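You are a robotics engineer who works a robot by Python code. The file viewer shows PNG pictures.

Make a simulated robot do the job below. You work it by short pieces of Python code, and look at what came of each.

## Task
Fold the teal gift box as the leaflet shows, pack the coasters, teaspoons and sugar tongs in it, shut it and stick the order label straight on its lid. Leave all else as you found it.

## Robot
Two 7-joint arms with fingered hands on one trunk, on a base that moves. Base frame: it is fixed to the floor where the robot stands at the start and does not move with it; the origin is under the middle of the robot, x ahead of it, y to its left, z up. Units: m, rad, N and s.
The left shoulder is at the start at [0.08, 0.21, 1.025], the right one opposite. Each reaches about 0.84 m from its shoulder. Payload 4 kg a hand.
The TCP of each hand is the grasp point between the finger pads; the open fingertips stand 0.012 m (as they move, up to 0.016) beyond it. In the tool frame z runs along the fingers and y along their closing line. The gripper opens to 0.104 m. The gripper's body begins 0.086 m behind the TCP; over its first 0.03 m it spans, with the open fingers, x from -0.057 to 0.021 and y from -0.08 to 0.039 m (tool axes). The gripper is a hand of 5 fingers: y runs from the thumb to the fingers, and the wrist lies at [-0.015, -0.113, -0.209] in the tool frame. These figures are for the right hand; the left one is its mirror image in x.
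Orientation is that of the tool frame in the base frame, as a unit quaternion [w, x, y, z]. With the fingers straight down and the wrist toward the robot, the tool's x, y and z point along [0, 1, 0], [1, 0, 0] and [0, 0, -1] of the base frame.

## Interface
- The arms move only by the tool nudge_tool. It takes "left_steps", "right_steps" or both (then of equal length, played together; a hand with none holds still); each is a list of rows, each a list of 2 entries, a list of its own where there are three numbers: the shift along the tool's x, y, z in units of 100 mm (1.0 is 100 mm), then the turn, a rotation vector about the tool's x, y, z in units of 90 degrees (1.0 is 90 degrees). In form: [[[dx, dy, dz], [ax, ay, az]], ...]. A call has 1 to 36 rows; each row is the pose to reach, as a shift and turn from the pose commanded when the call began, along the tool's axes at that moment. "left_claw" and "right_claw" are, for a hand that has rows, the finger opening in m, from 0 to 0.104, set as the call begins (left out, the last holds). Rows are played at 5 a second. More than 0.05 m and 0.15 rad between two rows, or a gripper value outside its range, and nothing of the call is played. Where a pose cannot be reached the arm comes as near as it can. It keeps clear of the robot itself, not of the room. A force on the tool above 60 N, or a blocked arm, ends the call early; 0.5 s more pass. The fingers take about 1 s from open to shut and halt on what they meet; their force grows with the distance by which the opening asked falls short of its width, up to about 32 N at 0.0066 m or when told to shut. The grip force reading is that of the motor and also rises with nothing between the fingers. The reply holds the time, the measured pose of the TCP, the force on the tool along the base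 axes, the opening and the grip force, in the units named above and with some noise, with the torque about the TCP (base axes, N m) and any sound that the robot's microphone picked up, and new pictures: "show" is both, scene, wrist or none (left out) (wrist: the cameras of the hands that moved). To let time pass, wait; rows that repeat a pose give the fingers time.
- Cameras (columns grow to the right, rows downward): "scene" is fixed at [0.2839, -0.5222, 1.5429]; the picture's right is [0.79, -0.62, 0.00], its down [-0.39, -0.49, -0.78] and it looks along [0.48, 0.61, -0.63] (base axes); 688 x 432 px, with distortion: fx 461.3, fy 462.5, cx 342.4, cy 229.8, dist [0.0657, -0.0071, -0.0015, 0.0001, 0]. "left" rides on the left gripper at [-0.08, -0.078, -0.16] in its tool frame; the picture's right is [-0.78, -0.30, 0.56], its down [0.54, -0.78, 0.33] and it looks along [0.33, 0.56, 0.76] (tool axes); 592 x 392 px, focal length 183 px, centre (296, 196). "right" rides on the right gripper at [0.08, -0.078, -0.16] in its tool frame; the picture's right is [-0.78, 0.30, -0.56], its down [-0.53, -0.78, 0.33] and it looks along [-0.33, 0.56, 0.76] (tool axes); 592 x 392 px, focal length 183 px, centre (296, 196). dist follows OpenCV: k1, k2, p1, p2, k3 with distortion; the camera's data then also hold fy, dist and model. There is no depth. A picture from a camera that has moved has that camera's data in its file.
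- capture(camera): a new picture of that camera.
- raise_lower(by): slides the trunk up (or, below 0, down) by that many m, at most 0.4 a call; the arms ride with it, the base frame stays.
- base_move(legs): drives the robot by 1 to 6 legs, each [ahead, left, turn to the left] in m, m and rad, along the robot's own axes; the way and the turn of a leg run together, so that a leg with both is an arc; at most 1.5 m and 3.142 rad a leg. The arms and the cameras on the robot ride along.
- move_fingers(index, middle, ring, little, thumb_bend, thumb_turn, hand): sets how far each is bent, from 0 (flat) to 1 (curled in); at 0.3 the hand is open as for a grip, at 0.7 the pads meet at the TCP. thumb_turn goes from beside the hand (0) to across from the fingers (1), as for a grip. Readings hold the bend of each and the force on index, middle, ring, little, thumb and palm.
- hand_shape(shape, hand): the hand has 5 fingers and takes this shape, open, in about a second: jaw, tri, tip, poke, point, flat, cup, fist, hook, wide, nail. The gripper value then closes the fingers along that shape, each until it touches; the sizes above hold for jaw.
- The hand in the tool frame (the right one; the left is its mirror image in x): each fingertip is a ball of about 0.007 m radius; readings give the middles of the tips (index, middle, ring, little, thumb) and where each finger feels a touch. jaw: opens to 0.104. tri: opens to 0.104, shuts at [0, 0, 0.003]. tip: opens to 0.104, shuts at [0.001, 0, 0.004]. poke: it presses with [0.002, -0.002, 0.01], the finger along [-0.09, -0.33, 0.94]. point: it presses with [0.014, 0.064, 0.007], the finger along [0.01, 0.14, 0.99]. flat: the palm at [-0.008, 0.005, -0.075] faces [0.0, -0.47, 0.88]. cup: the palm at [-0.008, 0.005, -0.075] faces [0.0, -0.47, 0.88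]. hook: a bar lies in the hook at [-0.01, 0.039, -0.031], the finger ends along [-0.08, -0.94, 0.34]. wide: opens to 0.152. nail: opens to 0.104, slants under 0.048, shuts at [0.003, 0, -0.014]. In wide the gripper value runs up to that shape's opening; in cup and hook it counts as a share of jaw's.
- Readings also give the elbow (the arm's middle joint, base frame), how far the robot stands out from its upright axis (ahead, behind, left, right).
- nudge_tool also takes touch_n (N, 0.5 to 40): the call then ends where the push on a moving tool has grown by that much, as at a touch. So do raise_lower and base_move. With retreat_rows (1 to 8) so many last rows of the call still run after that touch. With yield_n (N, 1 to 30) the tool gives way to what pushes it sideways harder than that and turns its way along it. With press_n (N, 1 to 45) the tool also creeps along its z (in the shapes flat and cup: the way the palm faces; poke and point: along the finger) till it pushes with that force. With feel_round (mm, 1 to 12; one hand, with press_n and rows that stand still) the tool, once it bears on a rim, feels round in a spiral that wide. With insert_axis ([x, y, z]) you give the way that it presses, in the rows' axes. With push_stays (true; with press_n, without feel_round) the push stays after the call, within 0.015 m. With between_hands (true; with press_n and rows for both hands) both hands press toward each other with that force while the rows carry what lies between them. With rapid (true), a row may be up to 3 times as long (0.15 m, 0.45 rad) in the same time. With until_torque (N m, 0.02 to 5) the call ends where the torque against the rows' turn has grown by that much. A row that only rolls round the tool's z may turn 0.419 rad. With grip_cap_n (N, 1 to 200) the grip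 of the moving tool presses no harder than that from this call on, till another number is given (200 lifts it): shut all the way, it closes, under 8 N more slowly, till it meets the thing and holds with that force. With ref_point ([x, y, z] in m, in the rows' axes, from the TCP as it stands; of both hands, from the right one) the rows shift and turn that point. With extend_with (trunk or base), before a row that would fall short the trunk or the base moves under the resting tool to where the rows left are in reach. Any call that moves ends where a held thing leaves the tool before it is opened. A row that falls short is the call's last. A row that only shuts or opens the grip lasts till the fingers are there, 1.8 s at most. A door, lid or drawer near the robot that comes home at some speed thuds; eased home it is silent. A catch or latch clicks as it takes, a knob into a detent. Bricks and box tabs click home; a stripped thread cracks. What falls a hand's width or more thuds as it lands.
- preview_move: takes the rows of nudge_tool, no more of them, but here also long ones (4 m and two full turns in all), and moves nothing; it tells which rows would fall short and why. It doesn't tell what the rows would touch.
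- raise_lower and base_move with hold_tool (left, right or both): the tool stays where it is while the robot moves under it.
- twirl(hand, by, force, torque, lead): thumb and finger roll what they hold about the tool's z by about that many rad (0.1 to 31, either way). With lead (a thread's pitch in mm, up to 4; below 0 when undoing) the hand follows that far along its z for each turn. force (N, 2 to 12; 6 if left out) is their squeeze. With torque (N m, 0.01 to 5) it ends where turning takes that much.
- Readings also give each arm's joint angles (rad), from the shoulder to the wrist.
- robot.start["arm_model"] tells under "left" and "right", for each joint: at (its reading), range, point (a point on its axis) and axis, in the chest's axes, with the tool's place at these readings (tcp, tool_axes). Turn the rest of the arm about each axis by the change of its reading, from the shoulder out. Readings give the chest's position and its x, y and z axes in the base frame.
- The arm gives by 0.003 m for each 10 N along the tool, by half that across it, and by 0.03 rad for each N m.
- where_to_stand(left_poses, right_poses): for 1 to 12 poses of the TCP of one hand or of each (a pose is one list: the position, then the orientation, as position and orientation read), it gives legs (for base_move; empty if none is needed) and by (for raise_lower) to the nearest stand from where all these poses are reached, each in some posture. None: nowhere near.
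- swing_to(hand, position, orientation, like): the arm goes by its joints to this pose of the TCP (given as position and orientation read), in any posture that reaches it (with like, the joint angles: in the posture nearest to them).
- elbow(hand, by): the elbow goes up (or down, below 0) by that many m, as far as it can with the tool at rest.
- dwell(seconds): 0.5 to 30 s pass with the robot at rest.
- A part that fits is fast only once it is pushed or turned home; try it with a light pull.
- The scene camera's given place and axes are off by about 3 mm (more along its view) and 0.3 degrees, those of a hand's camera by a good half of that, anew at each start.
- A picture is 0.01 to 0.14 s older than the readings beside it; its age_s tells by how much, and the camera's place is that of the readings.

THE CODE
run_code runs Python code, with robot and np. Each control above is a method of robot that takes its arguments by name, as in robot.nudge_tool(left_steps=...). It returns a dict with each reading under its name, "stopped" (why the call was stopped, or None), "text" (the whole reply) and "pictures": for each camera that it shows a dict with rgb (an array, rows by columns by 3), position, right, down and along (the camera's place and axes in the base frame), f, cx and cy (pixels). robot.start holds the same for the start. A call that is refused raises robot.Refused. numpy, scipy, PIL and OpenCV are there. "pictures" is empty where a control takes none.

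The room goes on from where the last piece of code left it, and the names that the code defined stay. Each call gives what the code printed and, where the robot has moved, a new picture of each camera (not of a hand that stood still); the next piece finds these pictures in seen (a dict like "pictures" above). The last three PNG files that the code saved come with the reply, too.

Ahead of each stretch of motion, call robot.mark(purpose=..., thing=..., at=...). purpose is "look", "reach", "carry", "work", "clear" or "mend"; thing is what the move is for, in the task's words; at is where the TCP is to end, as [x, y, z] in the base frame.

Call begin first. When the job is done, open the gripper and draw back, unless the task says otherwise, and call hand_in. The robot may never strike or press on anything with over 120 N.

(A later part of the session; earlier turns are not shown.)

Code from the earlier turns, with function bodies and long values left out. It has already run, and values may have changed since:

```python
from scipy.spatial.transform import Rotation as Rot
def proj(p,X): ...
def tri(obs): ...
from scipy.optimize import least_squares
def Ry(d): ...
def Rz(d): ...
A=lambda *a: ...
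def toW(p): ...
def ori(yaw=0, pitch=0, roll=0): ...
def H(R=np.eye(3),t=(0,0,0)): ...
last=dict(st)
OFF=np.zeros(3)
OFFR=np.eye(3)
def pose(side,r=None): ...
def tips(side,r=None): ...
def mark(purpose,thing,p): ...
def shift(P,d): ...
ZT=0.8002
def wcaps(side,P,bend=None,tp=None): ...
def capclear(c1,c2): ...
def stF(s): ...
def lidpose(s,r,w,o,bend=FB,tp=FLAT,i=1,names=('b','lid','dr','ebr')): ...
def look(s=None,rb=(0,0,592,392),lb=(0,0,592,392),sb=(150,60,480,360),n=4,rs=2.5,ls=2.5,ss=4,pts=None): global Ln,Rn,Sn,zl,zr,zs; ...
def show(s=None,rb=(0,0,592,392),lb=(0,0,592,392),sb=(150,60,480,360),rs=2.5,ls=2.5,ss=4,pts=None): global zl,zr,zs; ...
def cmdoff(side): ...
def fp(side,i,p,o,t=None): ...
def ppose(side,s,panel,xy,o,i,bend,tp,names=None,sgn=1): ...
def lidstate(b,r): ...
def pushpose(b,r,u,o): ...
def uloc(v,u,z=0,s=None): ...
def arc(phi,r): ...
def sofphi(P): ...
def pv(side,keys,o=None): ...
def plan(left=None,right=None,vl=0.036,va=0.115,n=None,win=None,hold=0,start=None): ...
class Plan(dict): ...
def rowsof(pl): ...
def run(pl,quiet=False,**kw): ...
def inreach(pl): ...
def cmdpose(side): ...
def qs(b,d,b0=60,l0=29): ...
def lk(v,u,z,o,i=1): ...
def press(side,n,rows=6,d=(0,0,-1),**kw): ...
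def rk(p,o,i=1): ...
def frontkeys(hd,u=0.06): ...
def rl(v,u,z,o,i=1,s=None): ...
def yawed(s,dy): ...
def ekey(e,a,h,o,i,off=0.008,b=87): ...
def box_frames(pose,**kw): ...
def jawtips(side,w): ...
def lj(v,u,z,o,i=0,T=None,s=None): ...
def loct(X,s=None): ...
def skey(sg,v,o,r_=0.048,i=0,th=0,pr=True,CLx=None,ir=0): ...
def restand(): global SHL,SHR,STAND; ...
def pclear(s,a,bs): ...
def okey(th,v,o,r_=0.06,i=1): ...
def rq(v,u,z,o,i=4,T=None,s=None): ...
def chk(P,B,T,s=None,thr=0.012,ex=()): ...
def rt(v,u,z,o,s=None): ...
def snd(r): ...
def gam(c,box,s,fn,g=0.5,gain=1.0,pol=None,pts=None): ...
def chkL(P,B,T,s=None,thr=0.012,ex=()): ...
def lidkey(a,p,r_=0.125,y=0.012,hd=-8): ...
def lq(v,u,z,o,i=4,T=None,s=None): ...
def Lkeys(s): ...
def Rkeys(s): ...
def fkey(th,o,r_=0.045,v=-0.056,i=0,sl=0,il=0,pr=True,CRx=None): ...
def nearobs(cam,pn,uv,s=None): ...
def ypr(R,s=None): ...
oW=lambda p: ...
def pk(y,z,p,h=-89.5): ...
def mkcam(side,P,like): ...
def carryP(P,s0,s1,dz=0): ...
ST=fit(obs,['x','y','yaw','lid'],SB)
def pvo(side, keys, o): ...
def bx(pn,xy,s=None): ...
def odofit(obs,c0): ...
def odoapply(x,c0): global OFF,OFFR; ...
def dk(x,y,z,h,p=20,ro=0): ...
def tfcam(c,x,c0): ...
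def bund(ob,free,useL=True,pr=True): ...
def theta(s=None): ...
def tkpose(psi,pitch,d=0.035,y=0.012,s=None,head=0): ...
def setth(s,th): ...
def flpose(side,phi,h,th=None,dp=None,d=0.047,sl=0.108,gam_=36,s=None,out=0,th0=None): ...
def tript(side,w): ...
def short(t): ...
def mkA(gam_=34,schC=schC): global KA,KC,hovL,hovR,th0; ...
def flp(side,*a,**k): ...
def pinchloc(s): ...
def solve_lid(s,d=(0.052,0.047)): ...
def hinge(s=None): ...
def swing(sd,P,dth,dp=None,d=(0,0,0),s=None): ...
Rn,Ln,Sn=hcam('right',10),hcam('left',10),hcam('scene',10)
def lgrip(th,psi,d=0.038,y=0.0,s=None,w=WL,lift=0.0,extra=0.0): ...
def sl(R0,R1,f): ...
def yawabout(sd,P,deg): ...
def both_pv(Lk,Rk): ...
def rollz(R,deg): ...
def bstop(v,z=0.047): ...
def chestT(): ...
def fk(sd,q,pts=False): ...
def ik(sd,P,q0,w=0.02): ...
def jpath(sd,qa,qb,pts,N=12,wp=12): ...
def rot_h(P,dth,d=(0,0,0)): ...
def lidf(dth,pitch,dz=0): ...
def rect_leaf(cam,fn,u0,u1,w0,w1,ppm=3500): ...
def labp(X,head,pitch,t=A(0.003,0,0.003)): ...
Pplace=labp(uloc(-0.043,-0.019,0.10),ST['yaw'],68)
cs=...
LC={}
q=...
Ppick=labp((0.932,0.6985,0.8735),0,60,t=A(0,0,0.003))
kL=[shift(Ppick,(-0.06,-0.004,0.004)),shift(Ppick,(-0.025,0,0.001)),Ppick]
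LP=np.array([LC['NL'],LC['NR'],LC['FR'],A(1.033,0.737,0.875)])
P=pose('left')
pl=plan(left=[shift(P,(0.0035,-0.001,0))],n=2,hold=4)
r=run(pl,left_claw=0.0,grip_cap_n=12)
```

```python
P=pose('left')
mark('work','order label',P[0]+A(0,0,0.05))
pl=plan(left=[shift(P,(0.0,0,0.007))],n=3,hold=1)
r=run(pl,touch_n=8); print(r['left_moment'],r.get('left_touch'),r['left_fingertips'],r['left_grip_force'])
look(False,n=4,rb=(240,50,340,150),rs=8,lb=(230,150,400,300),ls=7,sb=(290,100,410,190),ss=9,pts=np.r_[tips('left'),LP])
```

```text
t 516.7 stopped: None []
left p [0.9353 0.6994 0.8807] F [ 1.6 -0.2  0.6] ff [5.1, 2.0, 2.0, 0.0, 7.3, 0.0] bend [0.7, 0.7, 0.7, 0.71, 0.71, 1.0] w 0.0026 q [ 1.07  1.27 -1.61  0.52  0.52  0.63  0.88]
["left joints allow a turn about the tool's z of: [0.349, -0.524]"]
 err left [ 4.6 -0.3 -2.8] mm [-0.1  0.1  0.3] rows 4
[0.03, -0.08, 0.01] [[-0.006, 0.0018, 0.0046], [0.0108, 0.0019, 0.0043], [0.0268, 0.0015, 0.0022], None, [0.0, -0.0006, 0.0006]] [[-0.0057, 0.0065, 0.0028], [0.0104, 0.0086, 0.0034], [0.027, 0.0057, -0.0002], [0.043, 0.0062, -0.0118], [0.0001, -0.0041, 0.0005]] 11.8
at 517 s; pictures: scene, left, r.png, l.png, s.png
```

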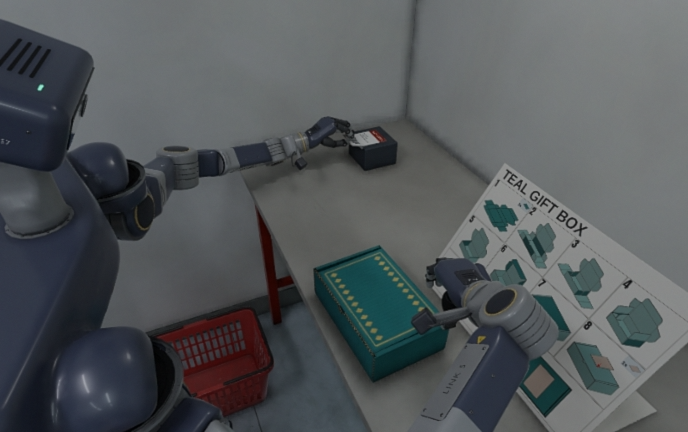

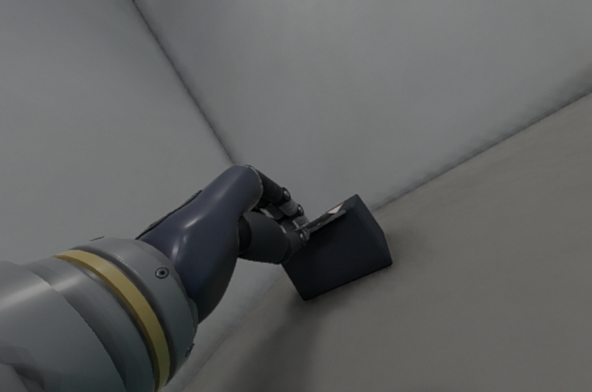

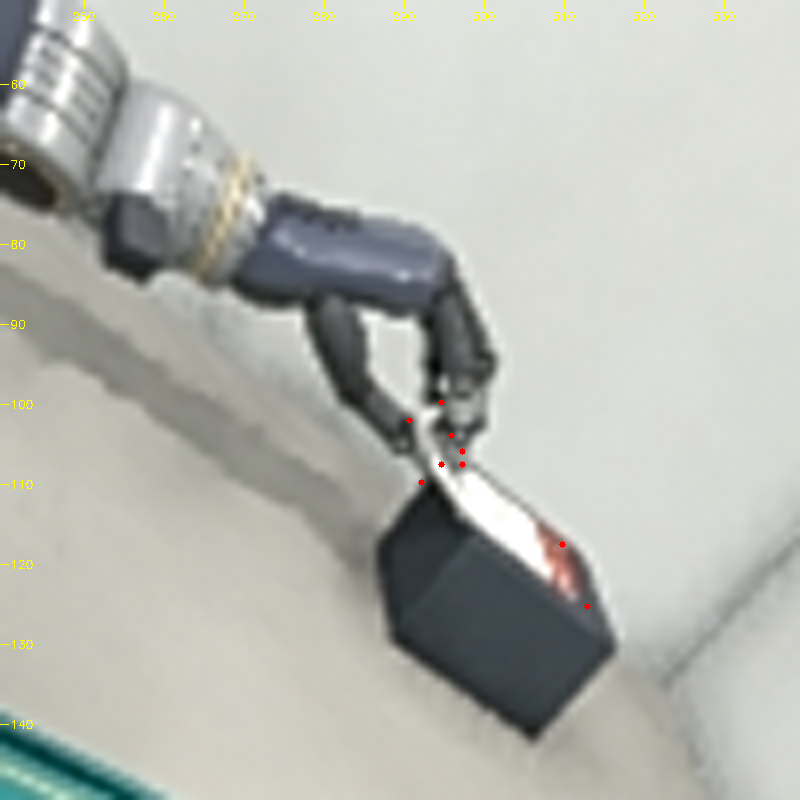

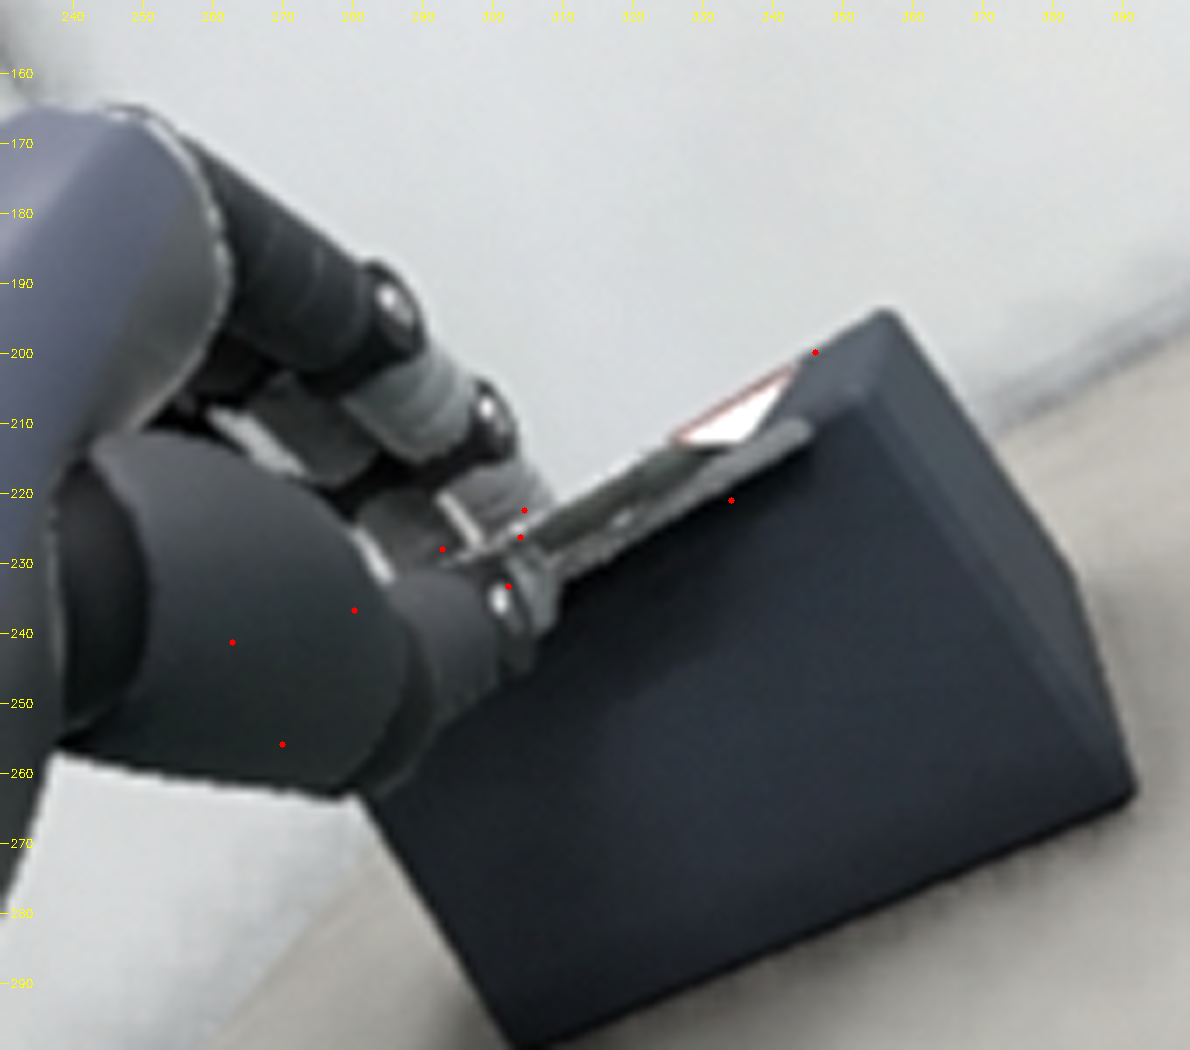

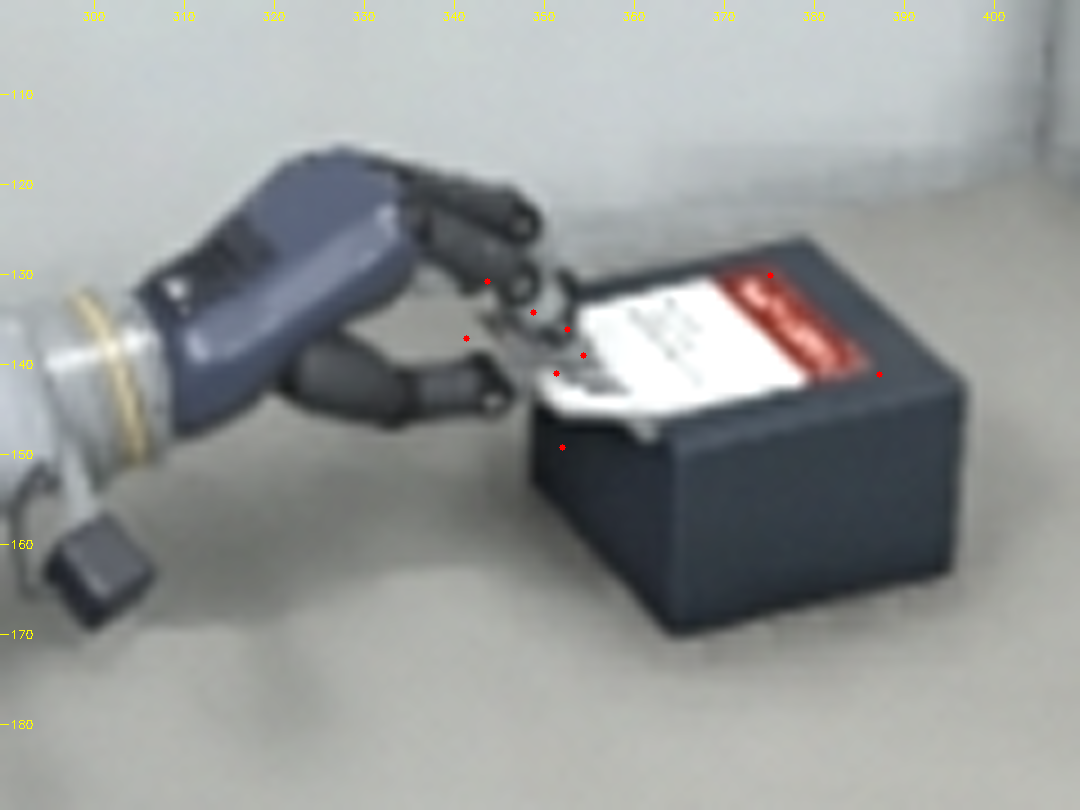

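```python
P=pose('left')
kL=[shift(P,(0.002,0,0.014)),shift(P,(0.010,0,0.038)),shift(P,(0.016,0,0.058))]
pl=plan(left=kL,n=9); assert inreach(pl)
r=run(pl,touch_n=7); print(r['left_moment'],r.get('left_touch'),r['left_grip_force'])
look(False,n=4,rb=(240,40,340,150),rs=8,lb=(230,150,430,330),ls=6,sb=(290,80,410,190),ss=9,pts=np.r_[tips('left'),LP])
```

```text
t 519.6 stopped: None []
left p [0.9499 0.6983 0.9394] F [ 0.2 -0.4  0.7] ff [5.5, 2.2, 0.0, 0.0, 8.0, 0.0] bend [0.71, 0.7, 0.71, 0.71, 0.71, 1.0] w 0.0026 q [ 1.06  1.38 -1.62  0.56  0.5   0.55  0.99]
["left joints allow a turn about the tool's z of: [0.349, -0.524]"]
 err left [-1.3 -1.2  0.7] mm [ 0.   0.1 -0.2] rows 9
[0.01, -0.02, -0.02] [[-0.0059, 0.0021, 0.0022], [0.0114, 0.0028, 0.0017], None, None, [-0.001, 0.0012, 0.0021]] 11.5
at 520 s; pictures: scene, left, r.png, l.png, s.png
```

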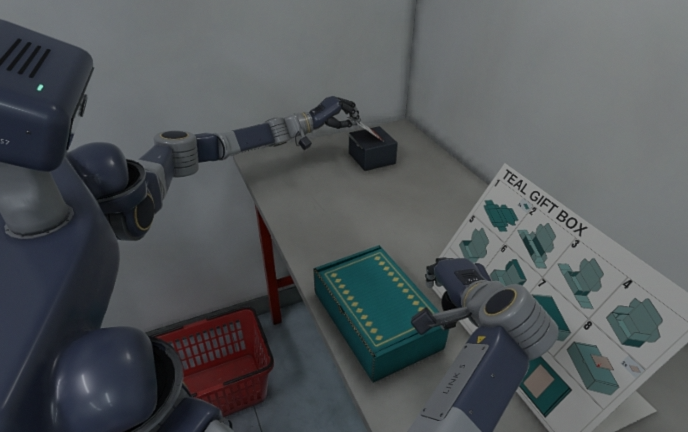

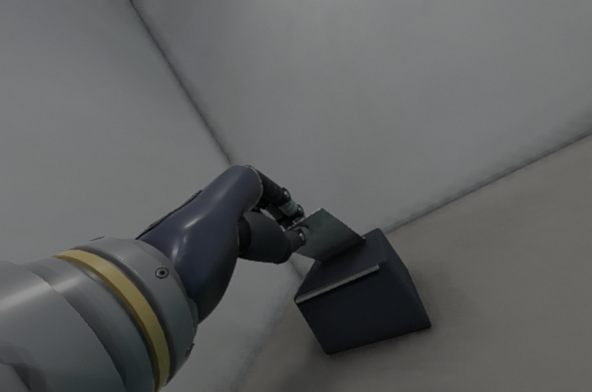

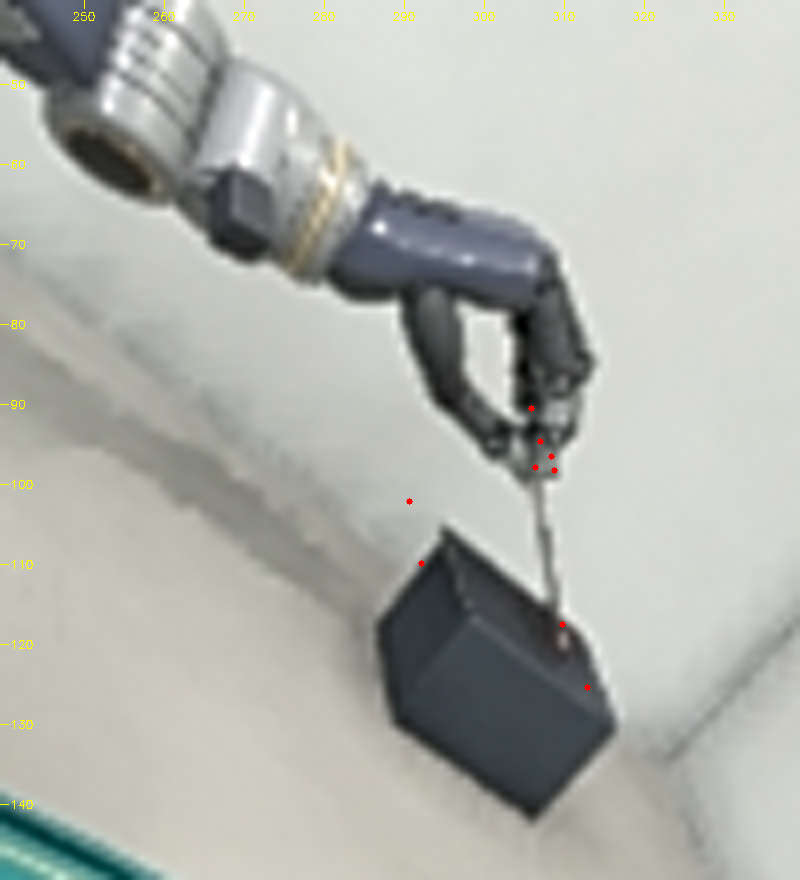

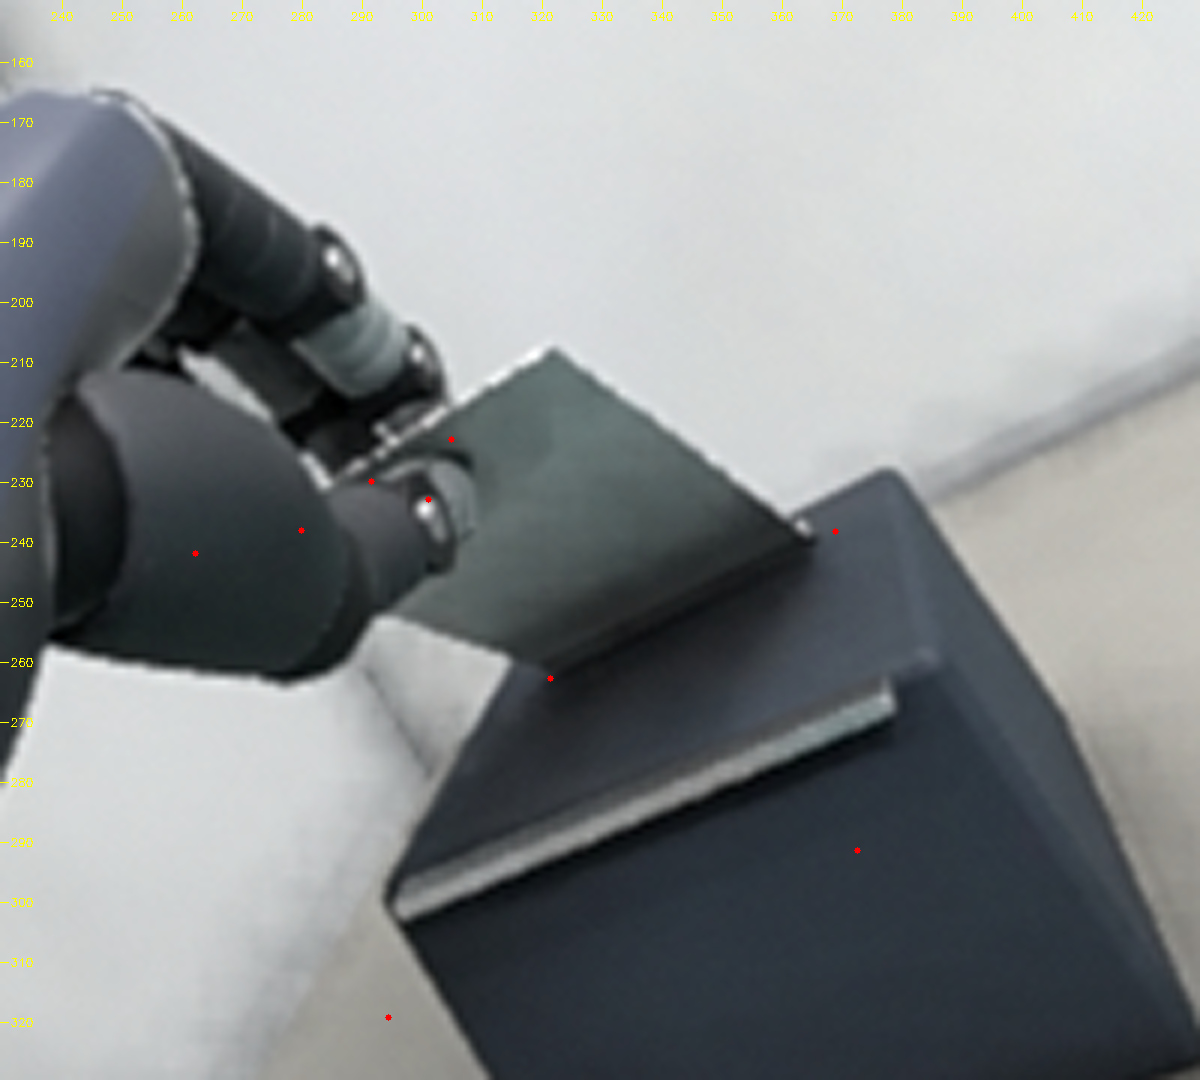

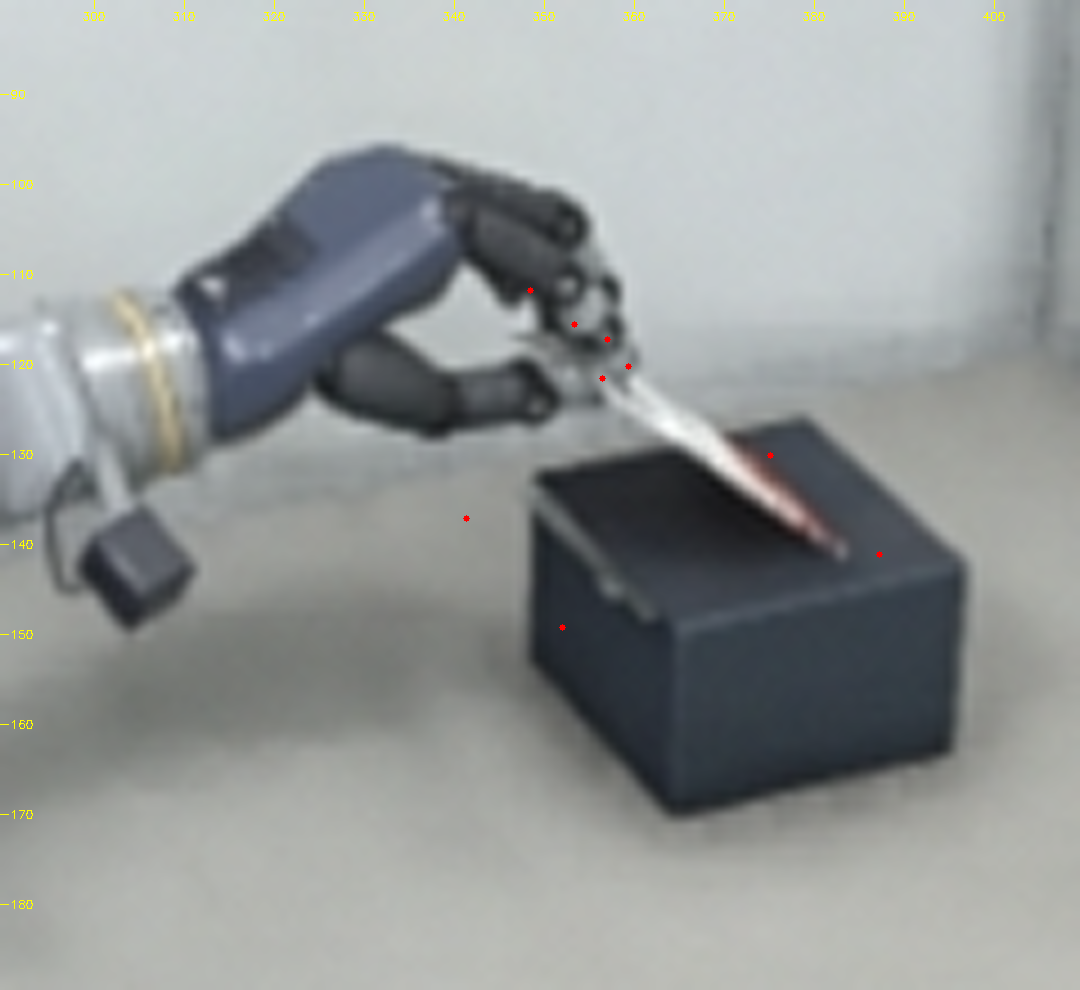

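```python
P=cmdpose('left')
Phov=labp(uloc(-0.024,-0.019,0.162),ST['yaw'],66,t=A(0,0.002,0.002))
RP=ori(ST['yaw']+90,1.5)
RW1=(uloc(0.05,-0.125,0.135),ori(ST['yaw']+85,8))
kL=[shift(P,(-0.003,0,0.028)),(A(0.88,0.655,0.985),ori(1,62)),(A(0.765,0.43,0.99),ori(2,64)),(A(0.705,0.20,0.98),ori(3,66)),Phov]
pl=plan(left=kL,right=[RW1],win={'right':(0.3,0.9)},vl=0.032); print(len(pl['left']))
T0,B0=jawtips('left',0.0); TR,BR=jawtips('right',0.03)
print(min(capclear(wcaps('left',a,B0,T0),wcaps('right',b,BR,TR)) for a,b in zip(pl['left'],pl['right'])))
Plow=labp(uloc(-0.036,-0.019,0.098),ST['yaw'],64,t=A(0,0.002,0.002))
print(both_pv([k for k in kL]+[Plow,Plow,shift(Plow,(-0.05,0,0))],[RW1]*5+[RW1,(uloc(0.038,-0.019,0.086),RP),(uloc(0.038,-0.019,0.086),RP)]))
print(capclear(wcaps('left',Plow,B0,T0),wcaps('right',(uloc(0.038,-0.019,0.086),RP),BR,TR)),chkL(Plow,B0,T0,thr=0.02))
assert inreach(pl)
mark('carry','order label',Plow[0])
r=run(pl,right_claw=0.03)
look(n=6,rb=(120,40,400,300),rs=4.5,lb=(230,150,470,350),ls=5.5,sb=(290,200,470,390),ss=6,pts=np.r_[tips('left'),tips('right')])
```

```text
28
(np.float64(0.085), 'f0/f0')
['every row is in reach']
(np.float64(0.05), 'f1/f0') {'th/lid': 6, 'th/tuck': 12, 'th/f': 15, 'f0/lid': 20, 'f1/lid': 20}
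t 526.3 stopped: None []
left p [0.6945 0.0947 0.9614] F [ 0.6 -0.6 -0.4] ff [5.1, 2.0, 0.1, 0.0, 6.6, 0.1] bend [0.71, 0.7, 0.71, 0.71, 0.72, 1.0] w 0.0022 q [ 1.31 -0.3  -2.17  1.98 -1.63 -0.8   1.01]
right p [ 0.7782 -0.0088  0.9347] F [ 0.7 -0.   0.2] ff [0.0, 0.1, 0.0, 0.0, 0.0, 0.1] bend [0.59, 0.59, 0.58, 0.58, 0.59, 1.0] w 0.029 q [ 0.64  1.6  -1.35  1.09 -0.95  1.4   2.05]
["left joints allow a turn about the tool's z of: [0.524, -2.793]", "right joints allow a turn about the tool's z of: [0.698, -0.873]"]
 err left [-0.5  1.7  0.2] mm [-0.1 -0.2  0.4] rows 28
 err right [ 0.4 -0.5 -0.5] mm [ 0.6 -0.2 -0.2] rows 28
at 526 s; pictures: scene, right, left, r.png, l.png, s.png
```

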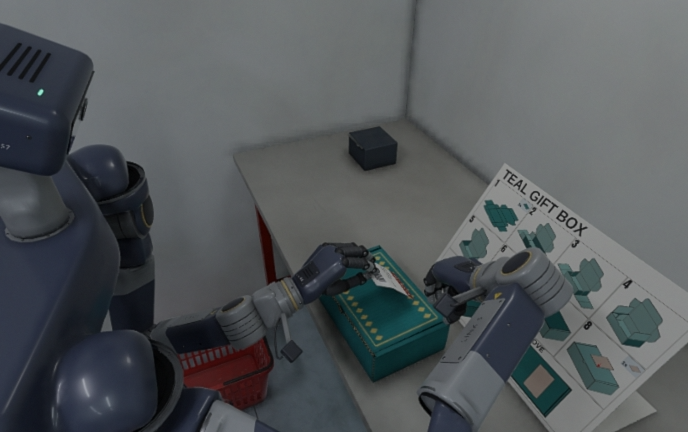

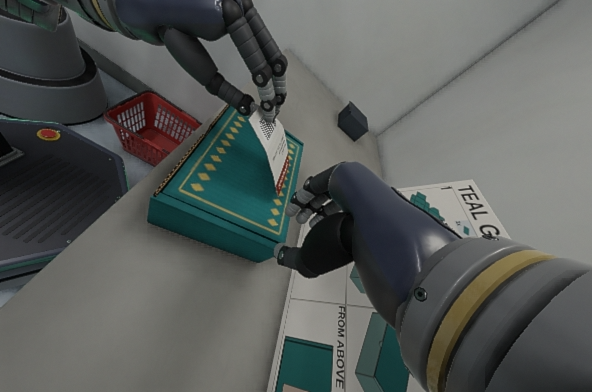

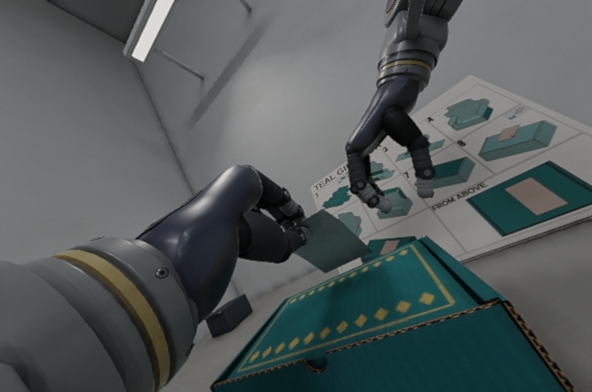

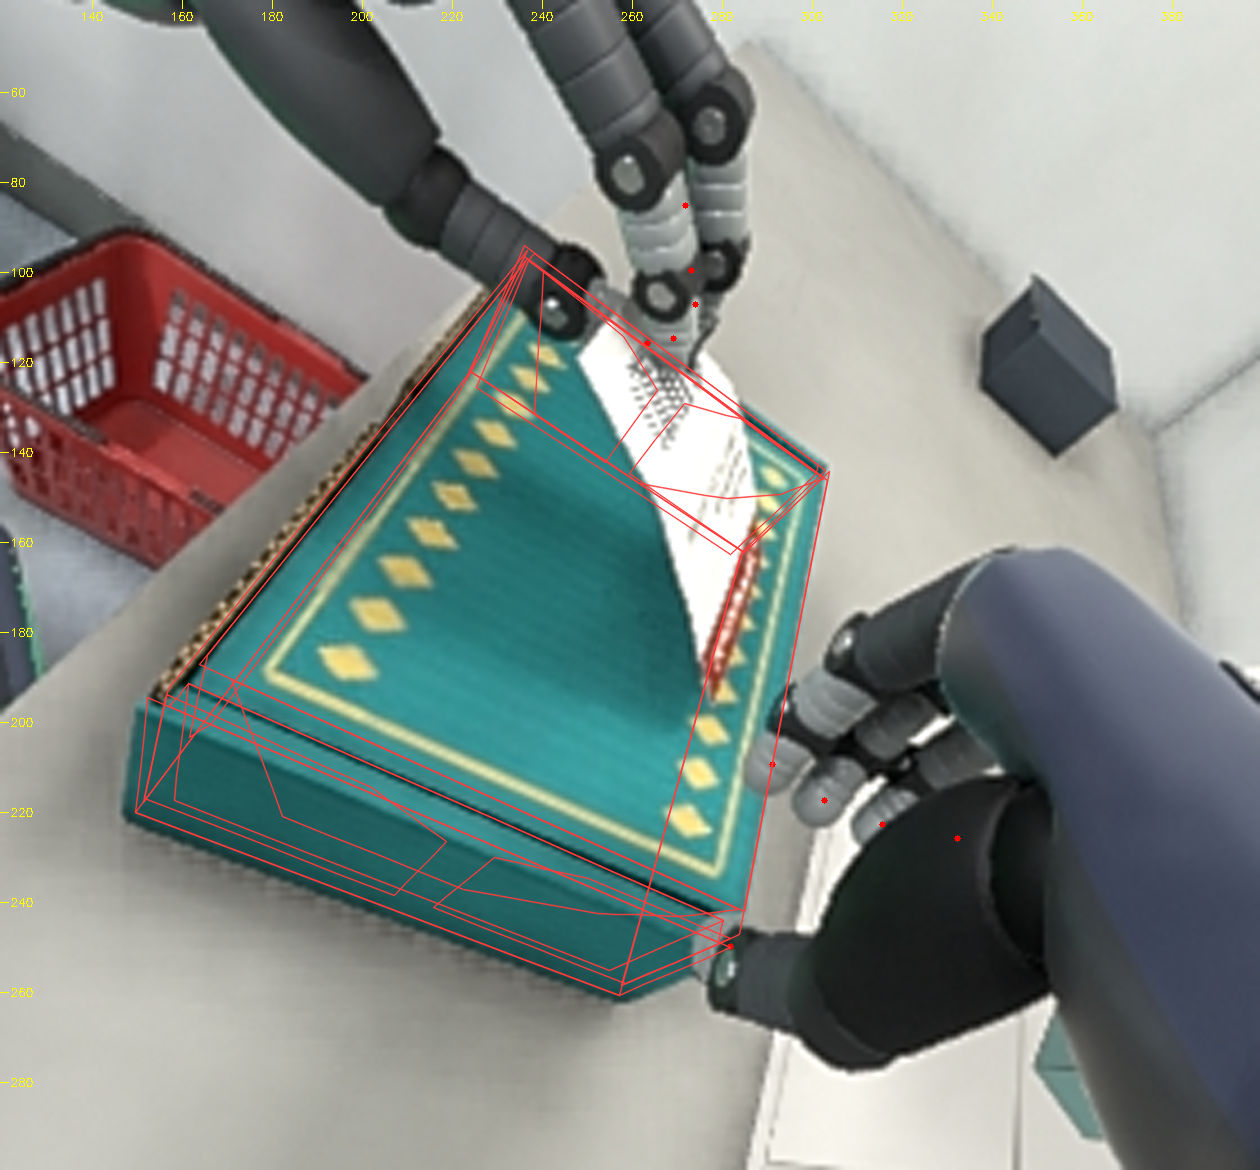

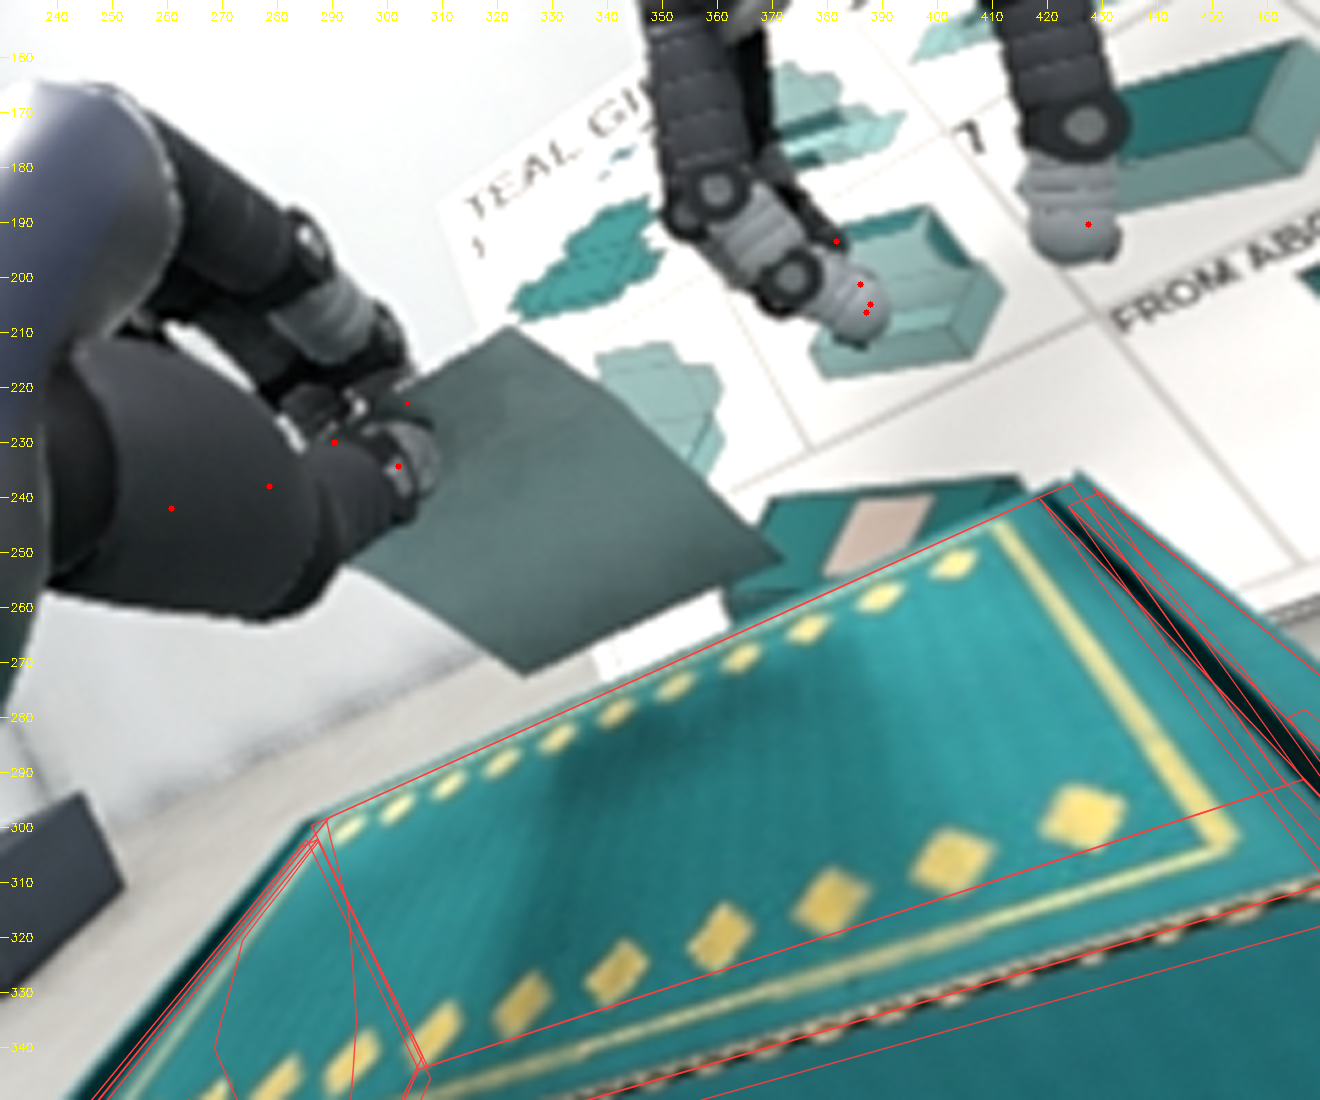

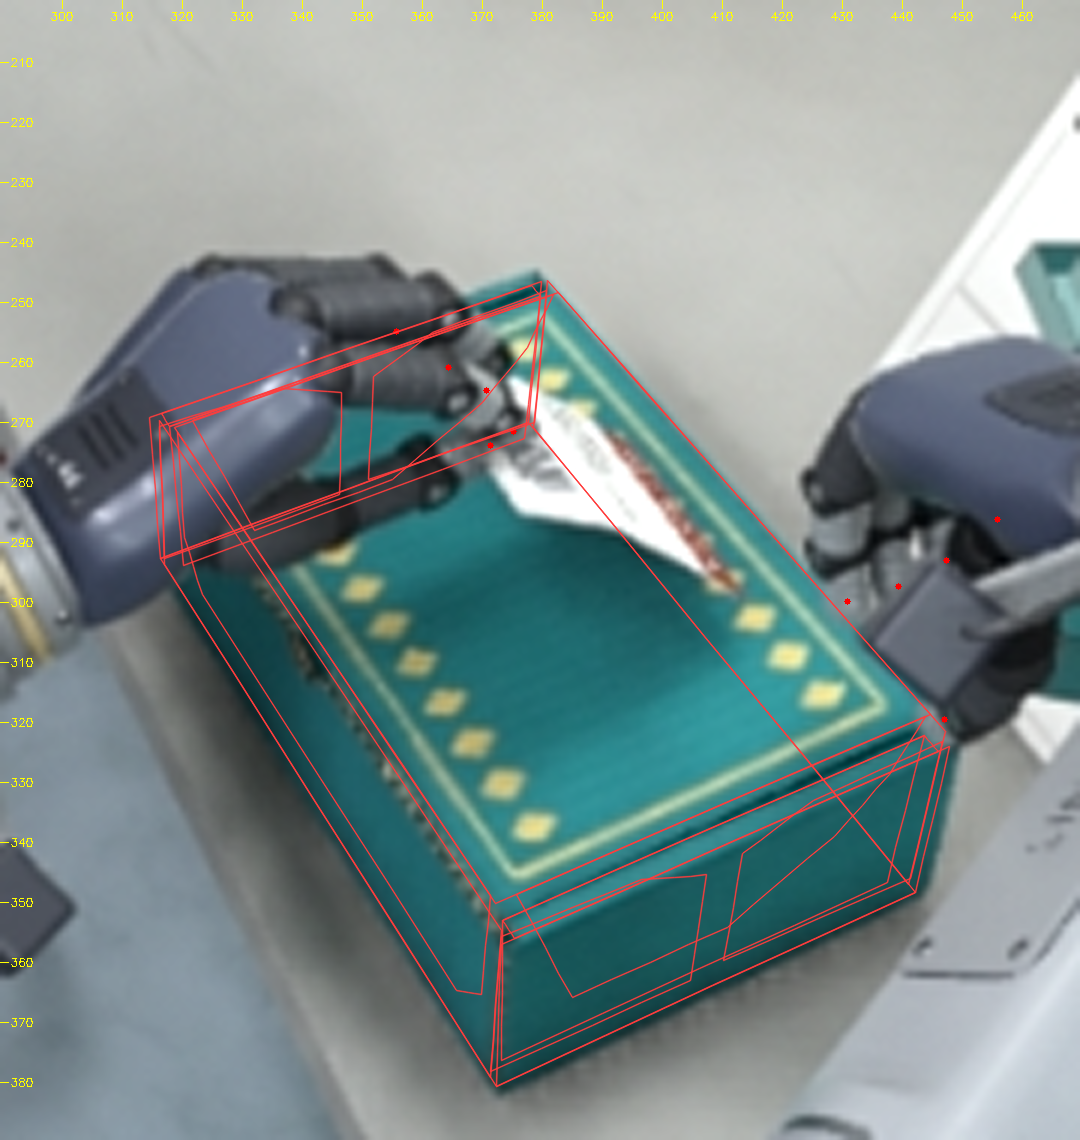

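```python
gam(Sn,(360,240,450,355),10,'s.png',g=0.8,gain=2.0)
gam(Ln,(280,200,465,315),7.5,'l.png',g=0.7,gain=2.0)
gam(Rn,(170,100,315,245),8,'r.png',g=0.8,gain=1.5)
```

```text
at 526 s; pictures: s.png, l.png, r.png
```

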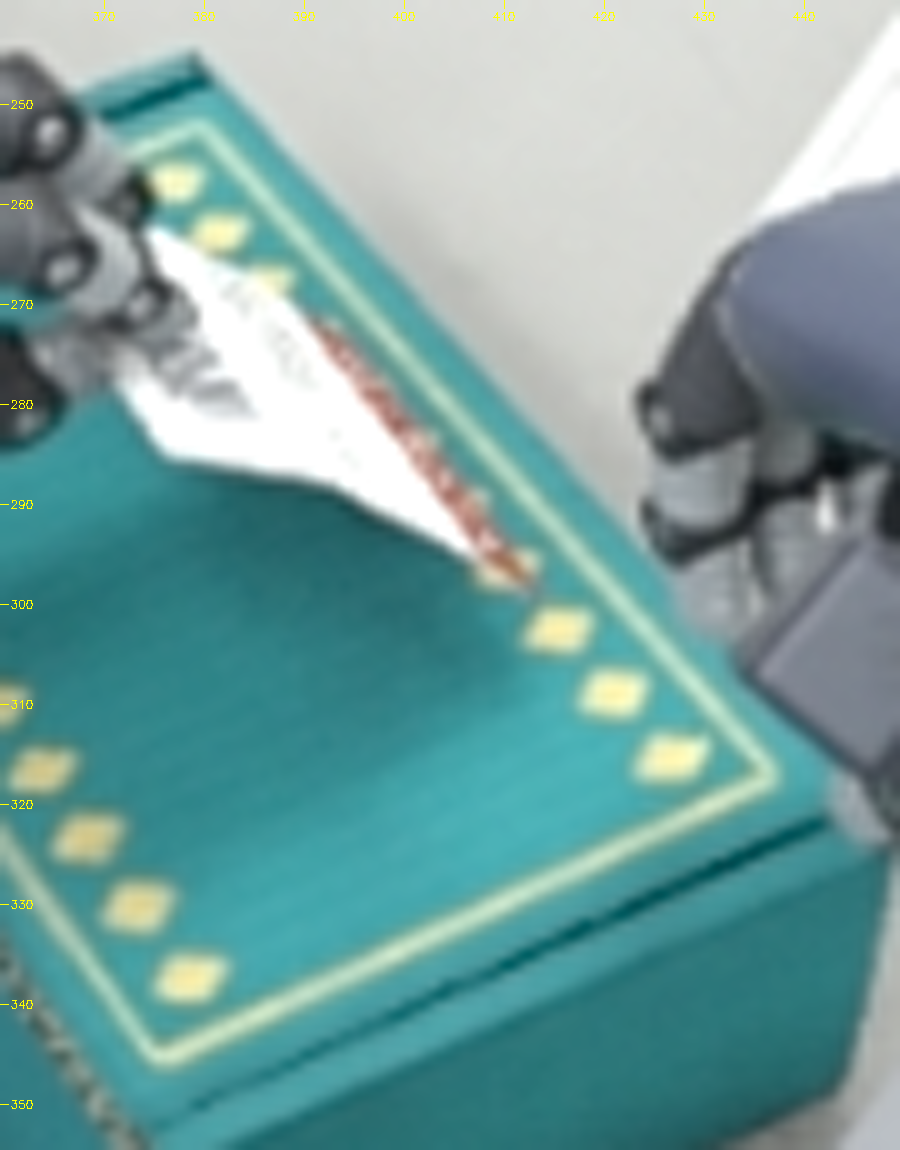

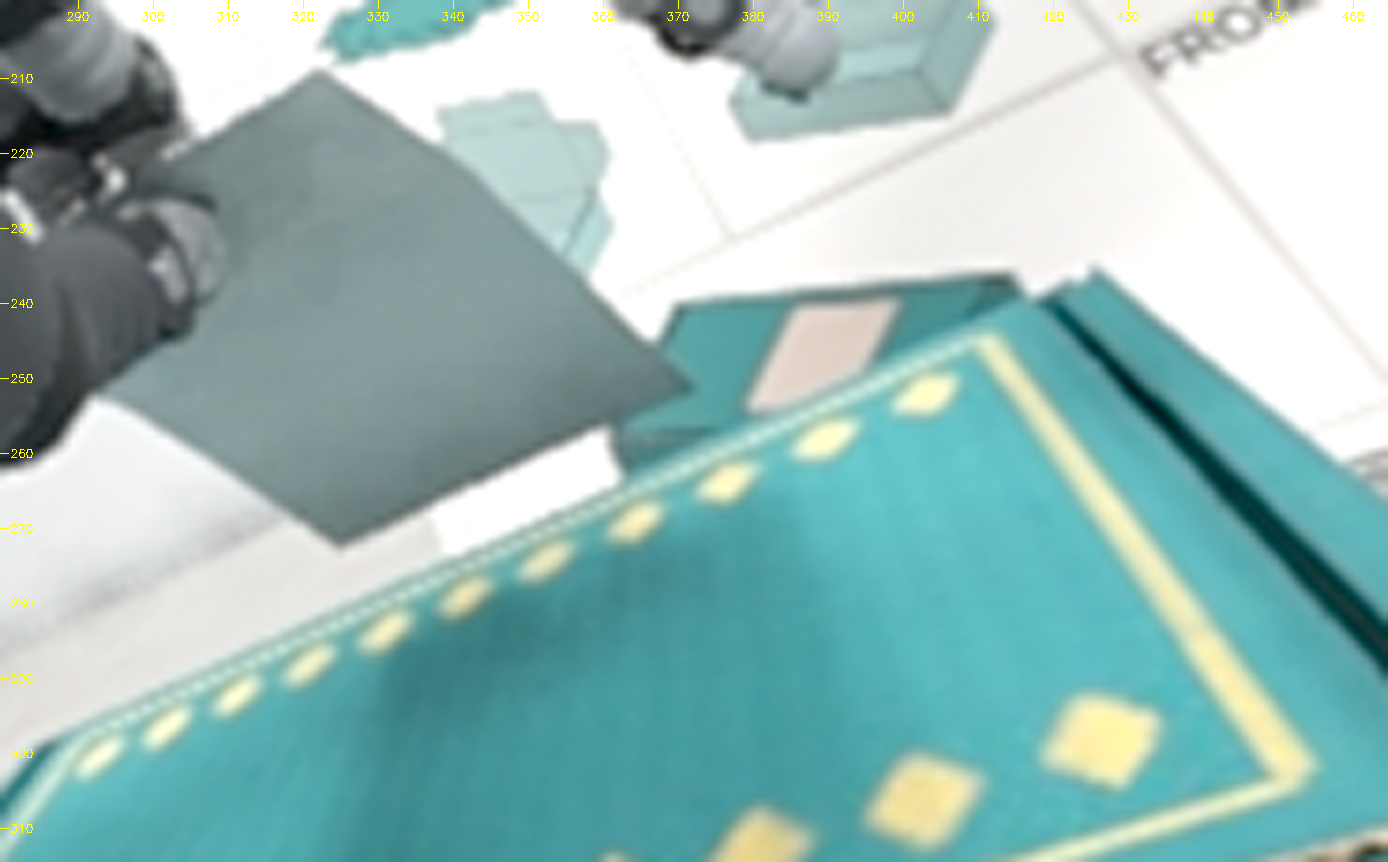

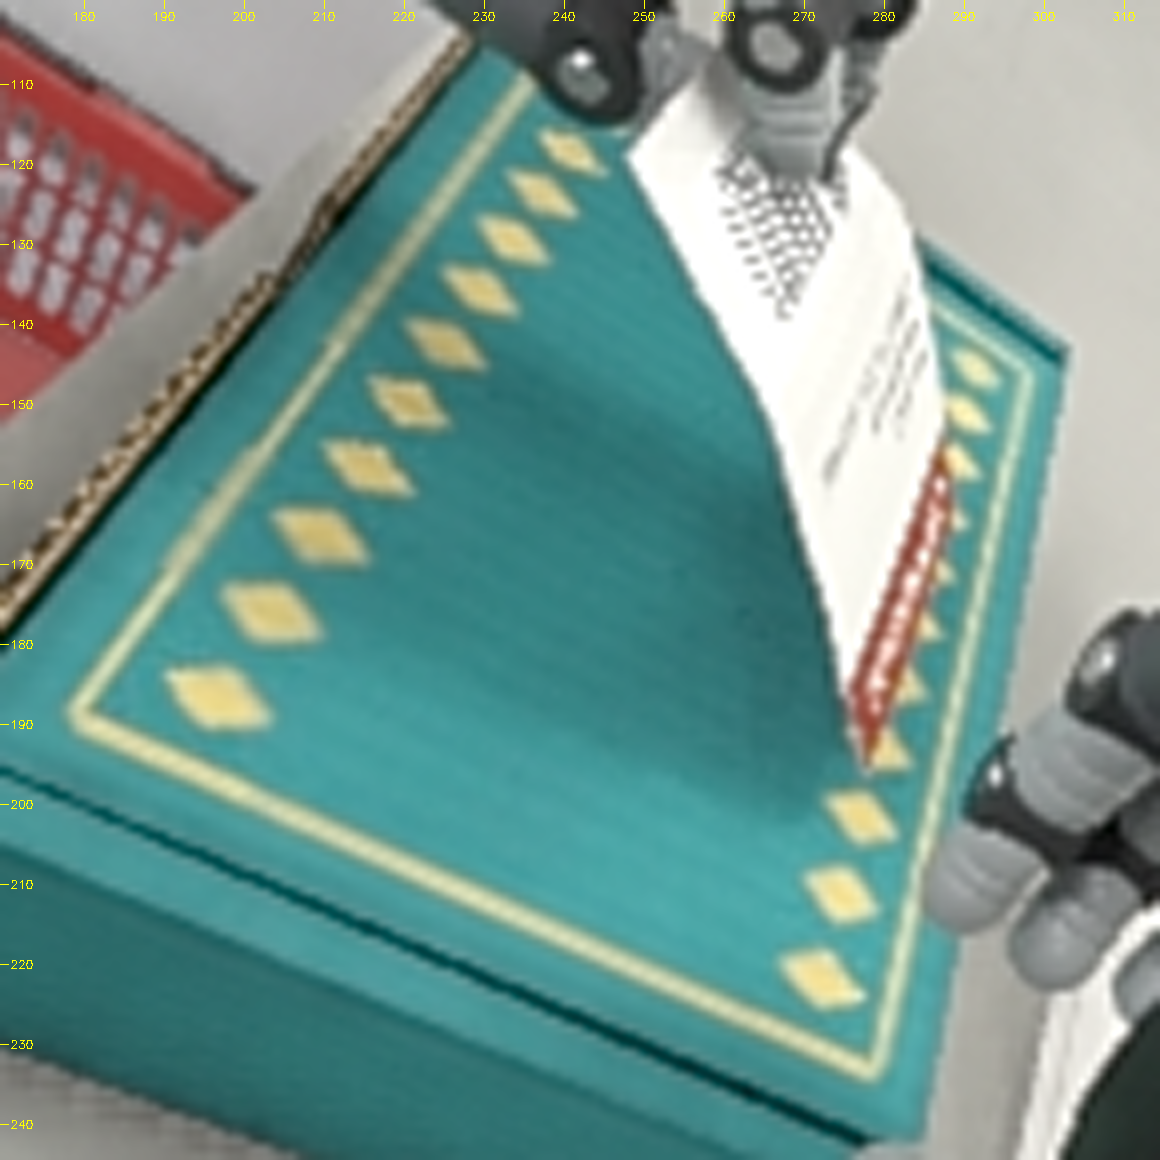

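```python
pat={'fFR':('f',-1,-1,{'S':(375.7,345.3),'L':(452,302.3),'R':(179.5,188.8)}),'fBR':('f',1,-1,{'S':(436.5,317.3),'L':(411,245.2),'R':(278.5,233.5)}),'fBL':('f',1,1,{'S':(379.8,252.3),'R':(298,146.5),'L':(289.5,298.5)}),
'fFL':('f',-1,1,{'S':(325,272.8)}),
'dBR':('d',1,-1,{'S':(426.7,315.5),'L':(403,252),'R':(272.3,221.8)}),'dBL':('d',1,1,{'S':(377,258),'L':(293,300.3),'R':(291.7,145.5)}),'dFR':('d',-1,-1,{'S':(378.7,337.4),'L':(426.5,298.3),'R':(196.7,186.7)}),'dBM':('d',1,0,{'L':(341.7,279)})}
def camc(c,x):
    q=dict(c); R=Rot.from_rotvec(np.radians(x[:3])).as_matrix(); q['position']=c['position']+x[3:6]*1e-3
    for k in('right','down','along'): q[k]=R@c[k]
    return q
def lidreg(pat,cams,dims=None):
    names=list(cams)
    def un(x):
        T=H(Rz(x[2])@Ry(x[3]),(x[0]*1e-3,x[1]*1e-3,ZT+x[4]*1e-3)); C={n:camc(cams[n],x[9+6*i:15+6*i]) for i,n in enumerate(names)}; return T,C
    x0=np.r_[ST['x']*1e3,ST['y']*1e3,ST['yaw'],0,75.5,(dims if dims is not None else [68,100,55,88]),np.zeros(6*len(names))]
    def res(x):
        T,C=un(x); r=[]
        for k,(ty,a,b,o) in pat.items():
            dv,dy=(x[5],x[6]) if ty=='f' else (x[7],x[8]); X=T[:3,:3]@A(a*dv*1e-3,b*dy*1e-3,0)+T[:3,3]
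            for n,uv in o.items(): r+=list((proj(C[n],X)[0]-A(*uv))*2)
        pr=np.tile([1/0.3]*3+[1/2.5]*3,len(names))
        return np.r_[r,x[9:]*pr,(x[4]-75.5)/2,(x[5:9]-x0[5:9])*(0.01 if dims is None else 3)]
    o=least_squares(res,x0); print(np.round(o.x[:9],1),np.round(o.x[9:].reshape(-1,6),1).tolist(),'rms',np.sqrt(np.mean((o.fun[:-(6*len(names)+5)]/2)**2)).round(2)); return un(o.x)+(o.x[5:9],)
TLID,CC,DIMS=lidreg(pat,{'S':Sn,'L':Ln,'R':Rn})
def inlid(X): return TLID[:3,:3].T@(X-TLID[:3,3])
lab={'NR':{'S':(376.2,285.3),'L':(322.3,208.6),'R':(247.7,118.5)},'FR':{'S':(413.3,298.8),'L':(372.3,251.3),'R':(277.8,196)},'FL':{'S':(393,271.8),'L':(325,272.8),'R':(288.5,158.5)},'kR':{'S':(392.5,288),'L':(341.5,222),'R':(264.5,150)}}
LB={}
for k,o in lab.items():
    X,e=tri([(CC[n],uv) for n,uv in o.items()]); LB[k]=X; print(k,np.round(inlid(X),4),e)
d=inlid(LB['FL'])-inlid(LB['FR']); print('far edge',np.linalg.norm(d),np.degrees(np.arctan2(-d[0],d[1])),np.degrees(np.arctan2(d[2],d[1])))
d=inlid(LB['FR'])-inlid(LB['NR']); print('right edge',np.linalg.norm(d),np.degrees(np.arctan2(d[1],d[0])),np.linalg.norm(LB['kR']-LB['NR']),np.linalg.norm(LB['kR']-LB['FR']))
P=pose('left'); print(np.round(inlid(P[0]+P[1]@A(0,0.002,0.002)),4))
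```

```text
[724.8 114.3   3.5  -1.5  74.2  65.6 102.2  52.4  89.8] [[0.1, -0.1, -0.1, 0.4, 1.1, -0.2], [-0.2, -0.0, 0.1, -2.1, -1.6, 0.5], [0.1, -0.1, -0.0, 1.6, 0.6, 1.8]] rms 0.23
NR [-0.0392 -0.0548  0.0948] [array([-0.2, -0.1]), array([-0.2, -0.3]), array([-0.1,  0.7])]
FR [ 0.0426 -0.0589  0.0193] [array([0.3, 0.5]), array([-0.6, -0. ]), array([ 0.1, -0.3])]
FL [0.0438 0.0166 0.0226] [array([-0.3,  1.1]), array([-3.1, -1.3]), array([0.1, 2. ])]
kR [-0.0077 -0.0568  0.0737] [array([-0.9, -0. ]), array([-0.3, -0.7]), array([0.6, 1.5])]
far edge 0.07557310765465955 -0.9358811471824834 2.5019693289340488
right edge 0.11135214937633844 -2.9072240041134343 0.037973432750550366 0.07406717596737594
[-0.0265 -0.0176  0.0888]
at 526 s; pictures: none, as the robot has not moved
```

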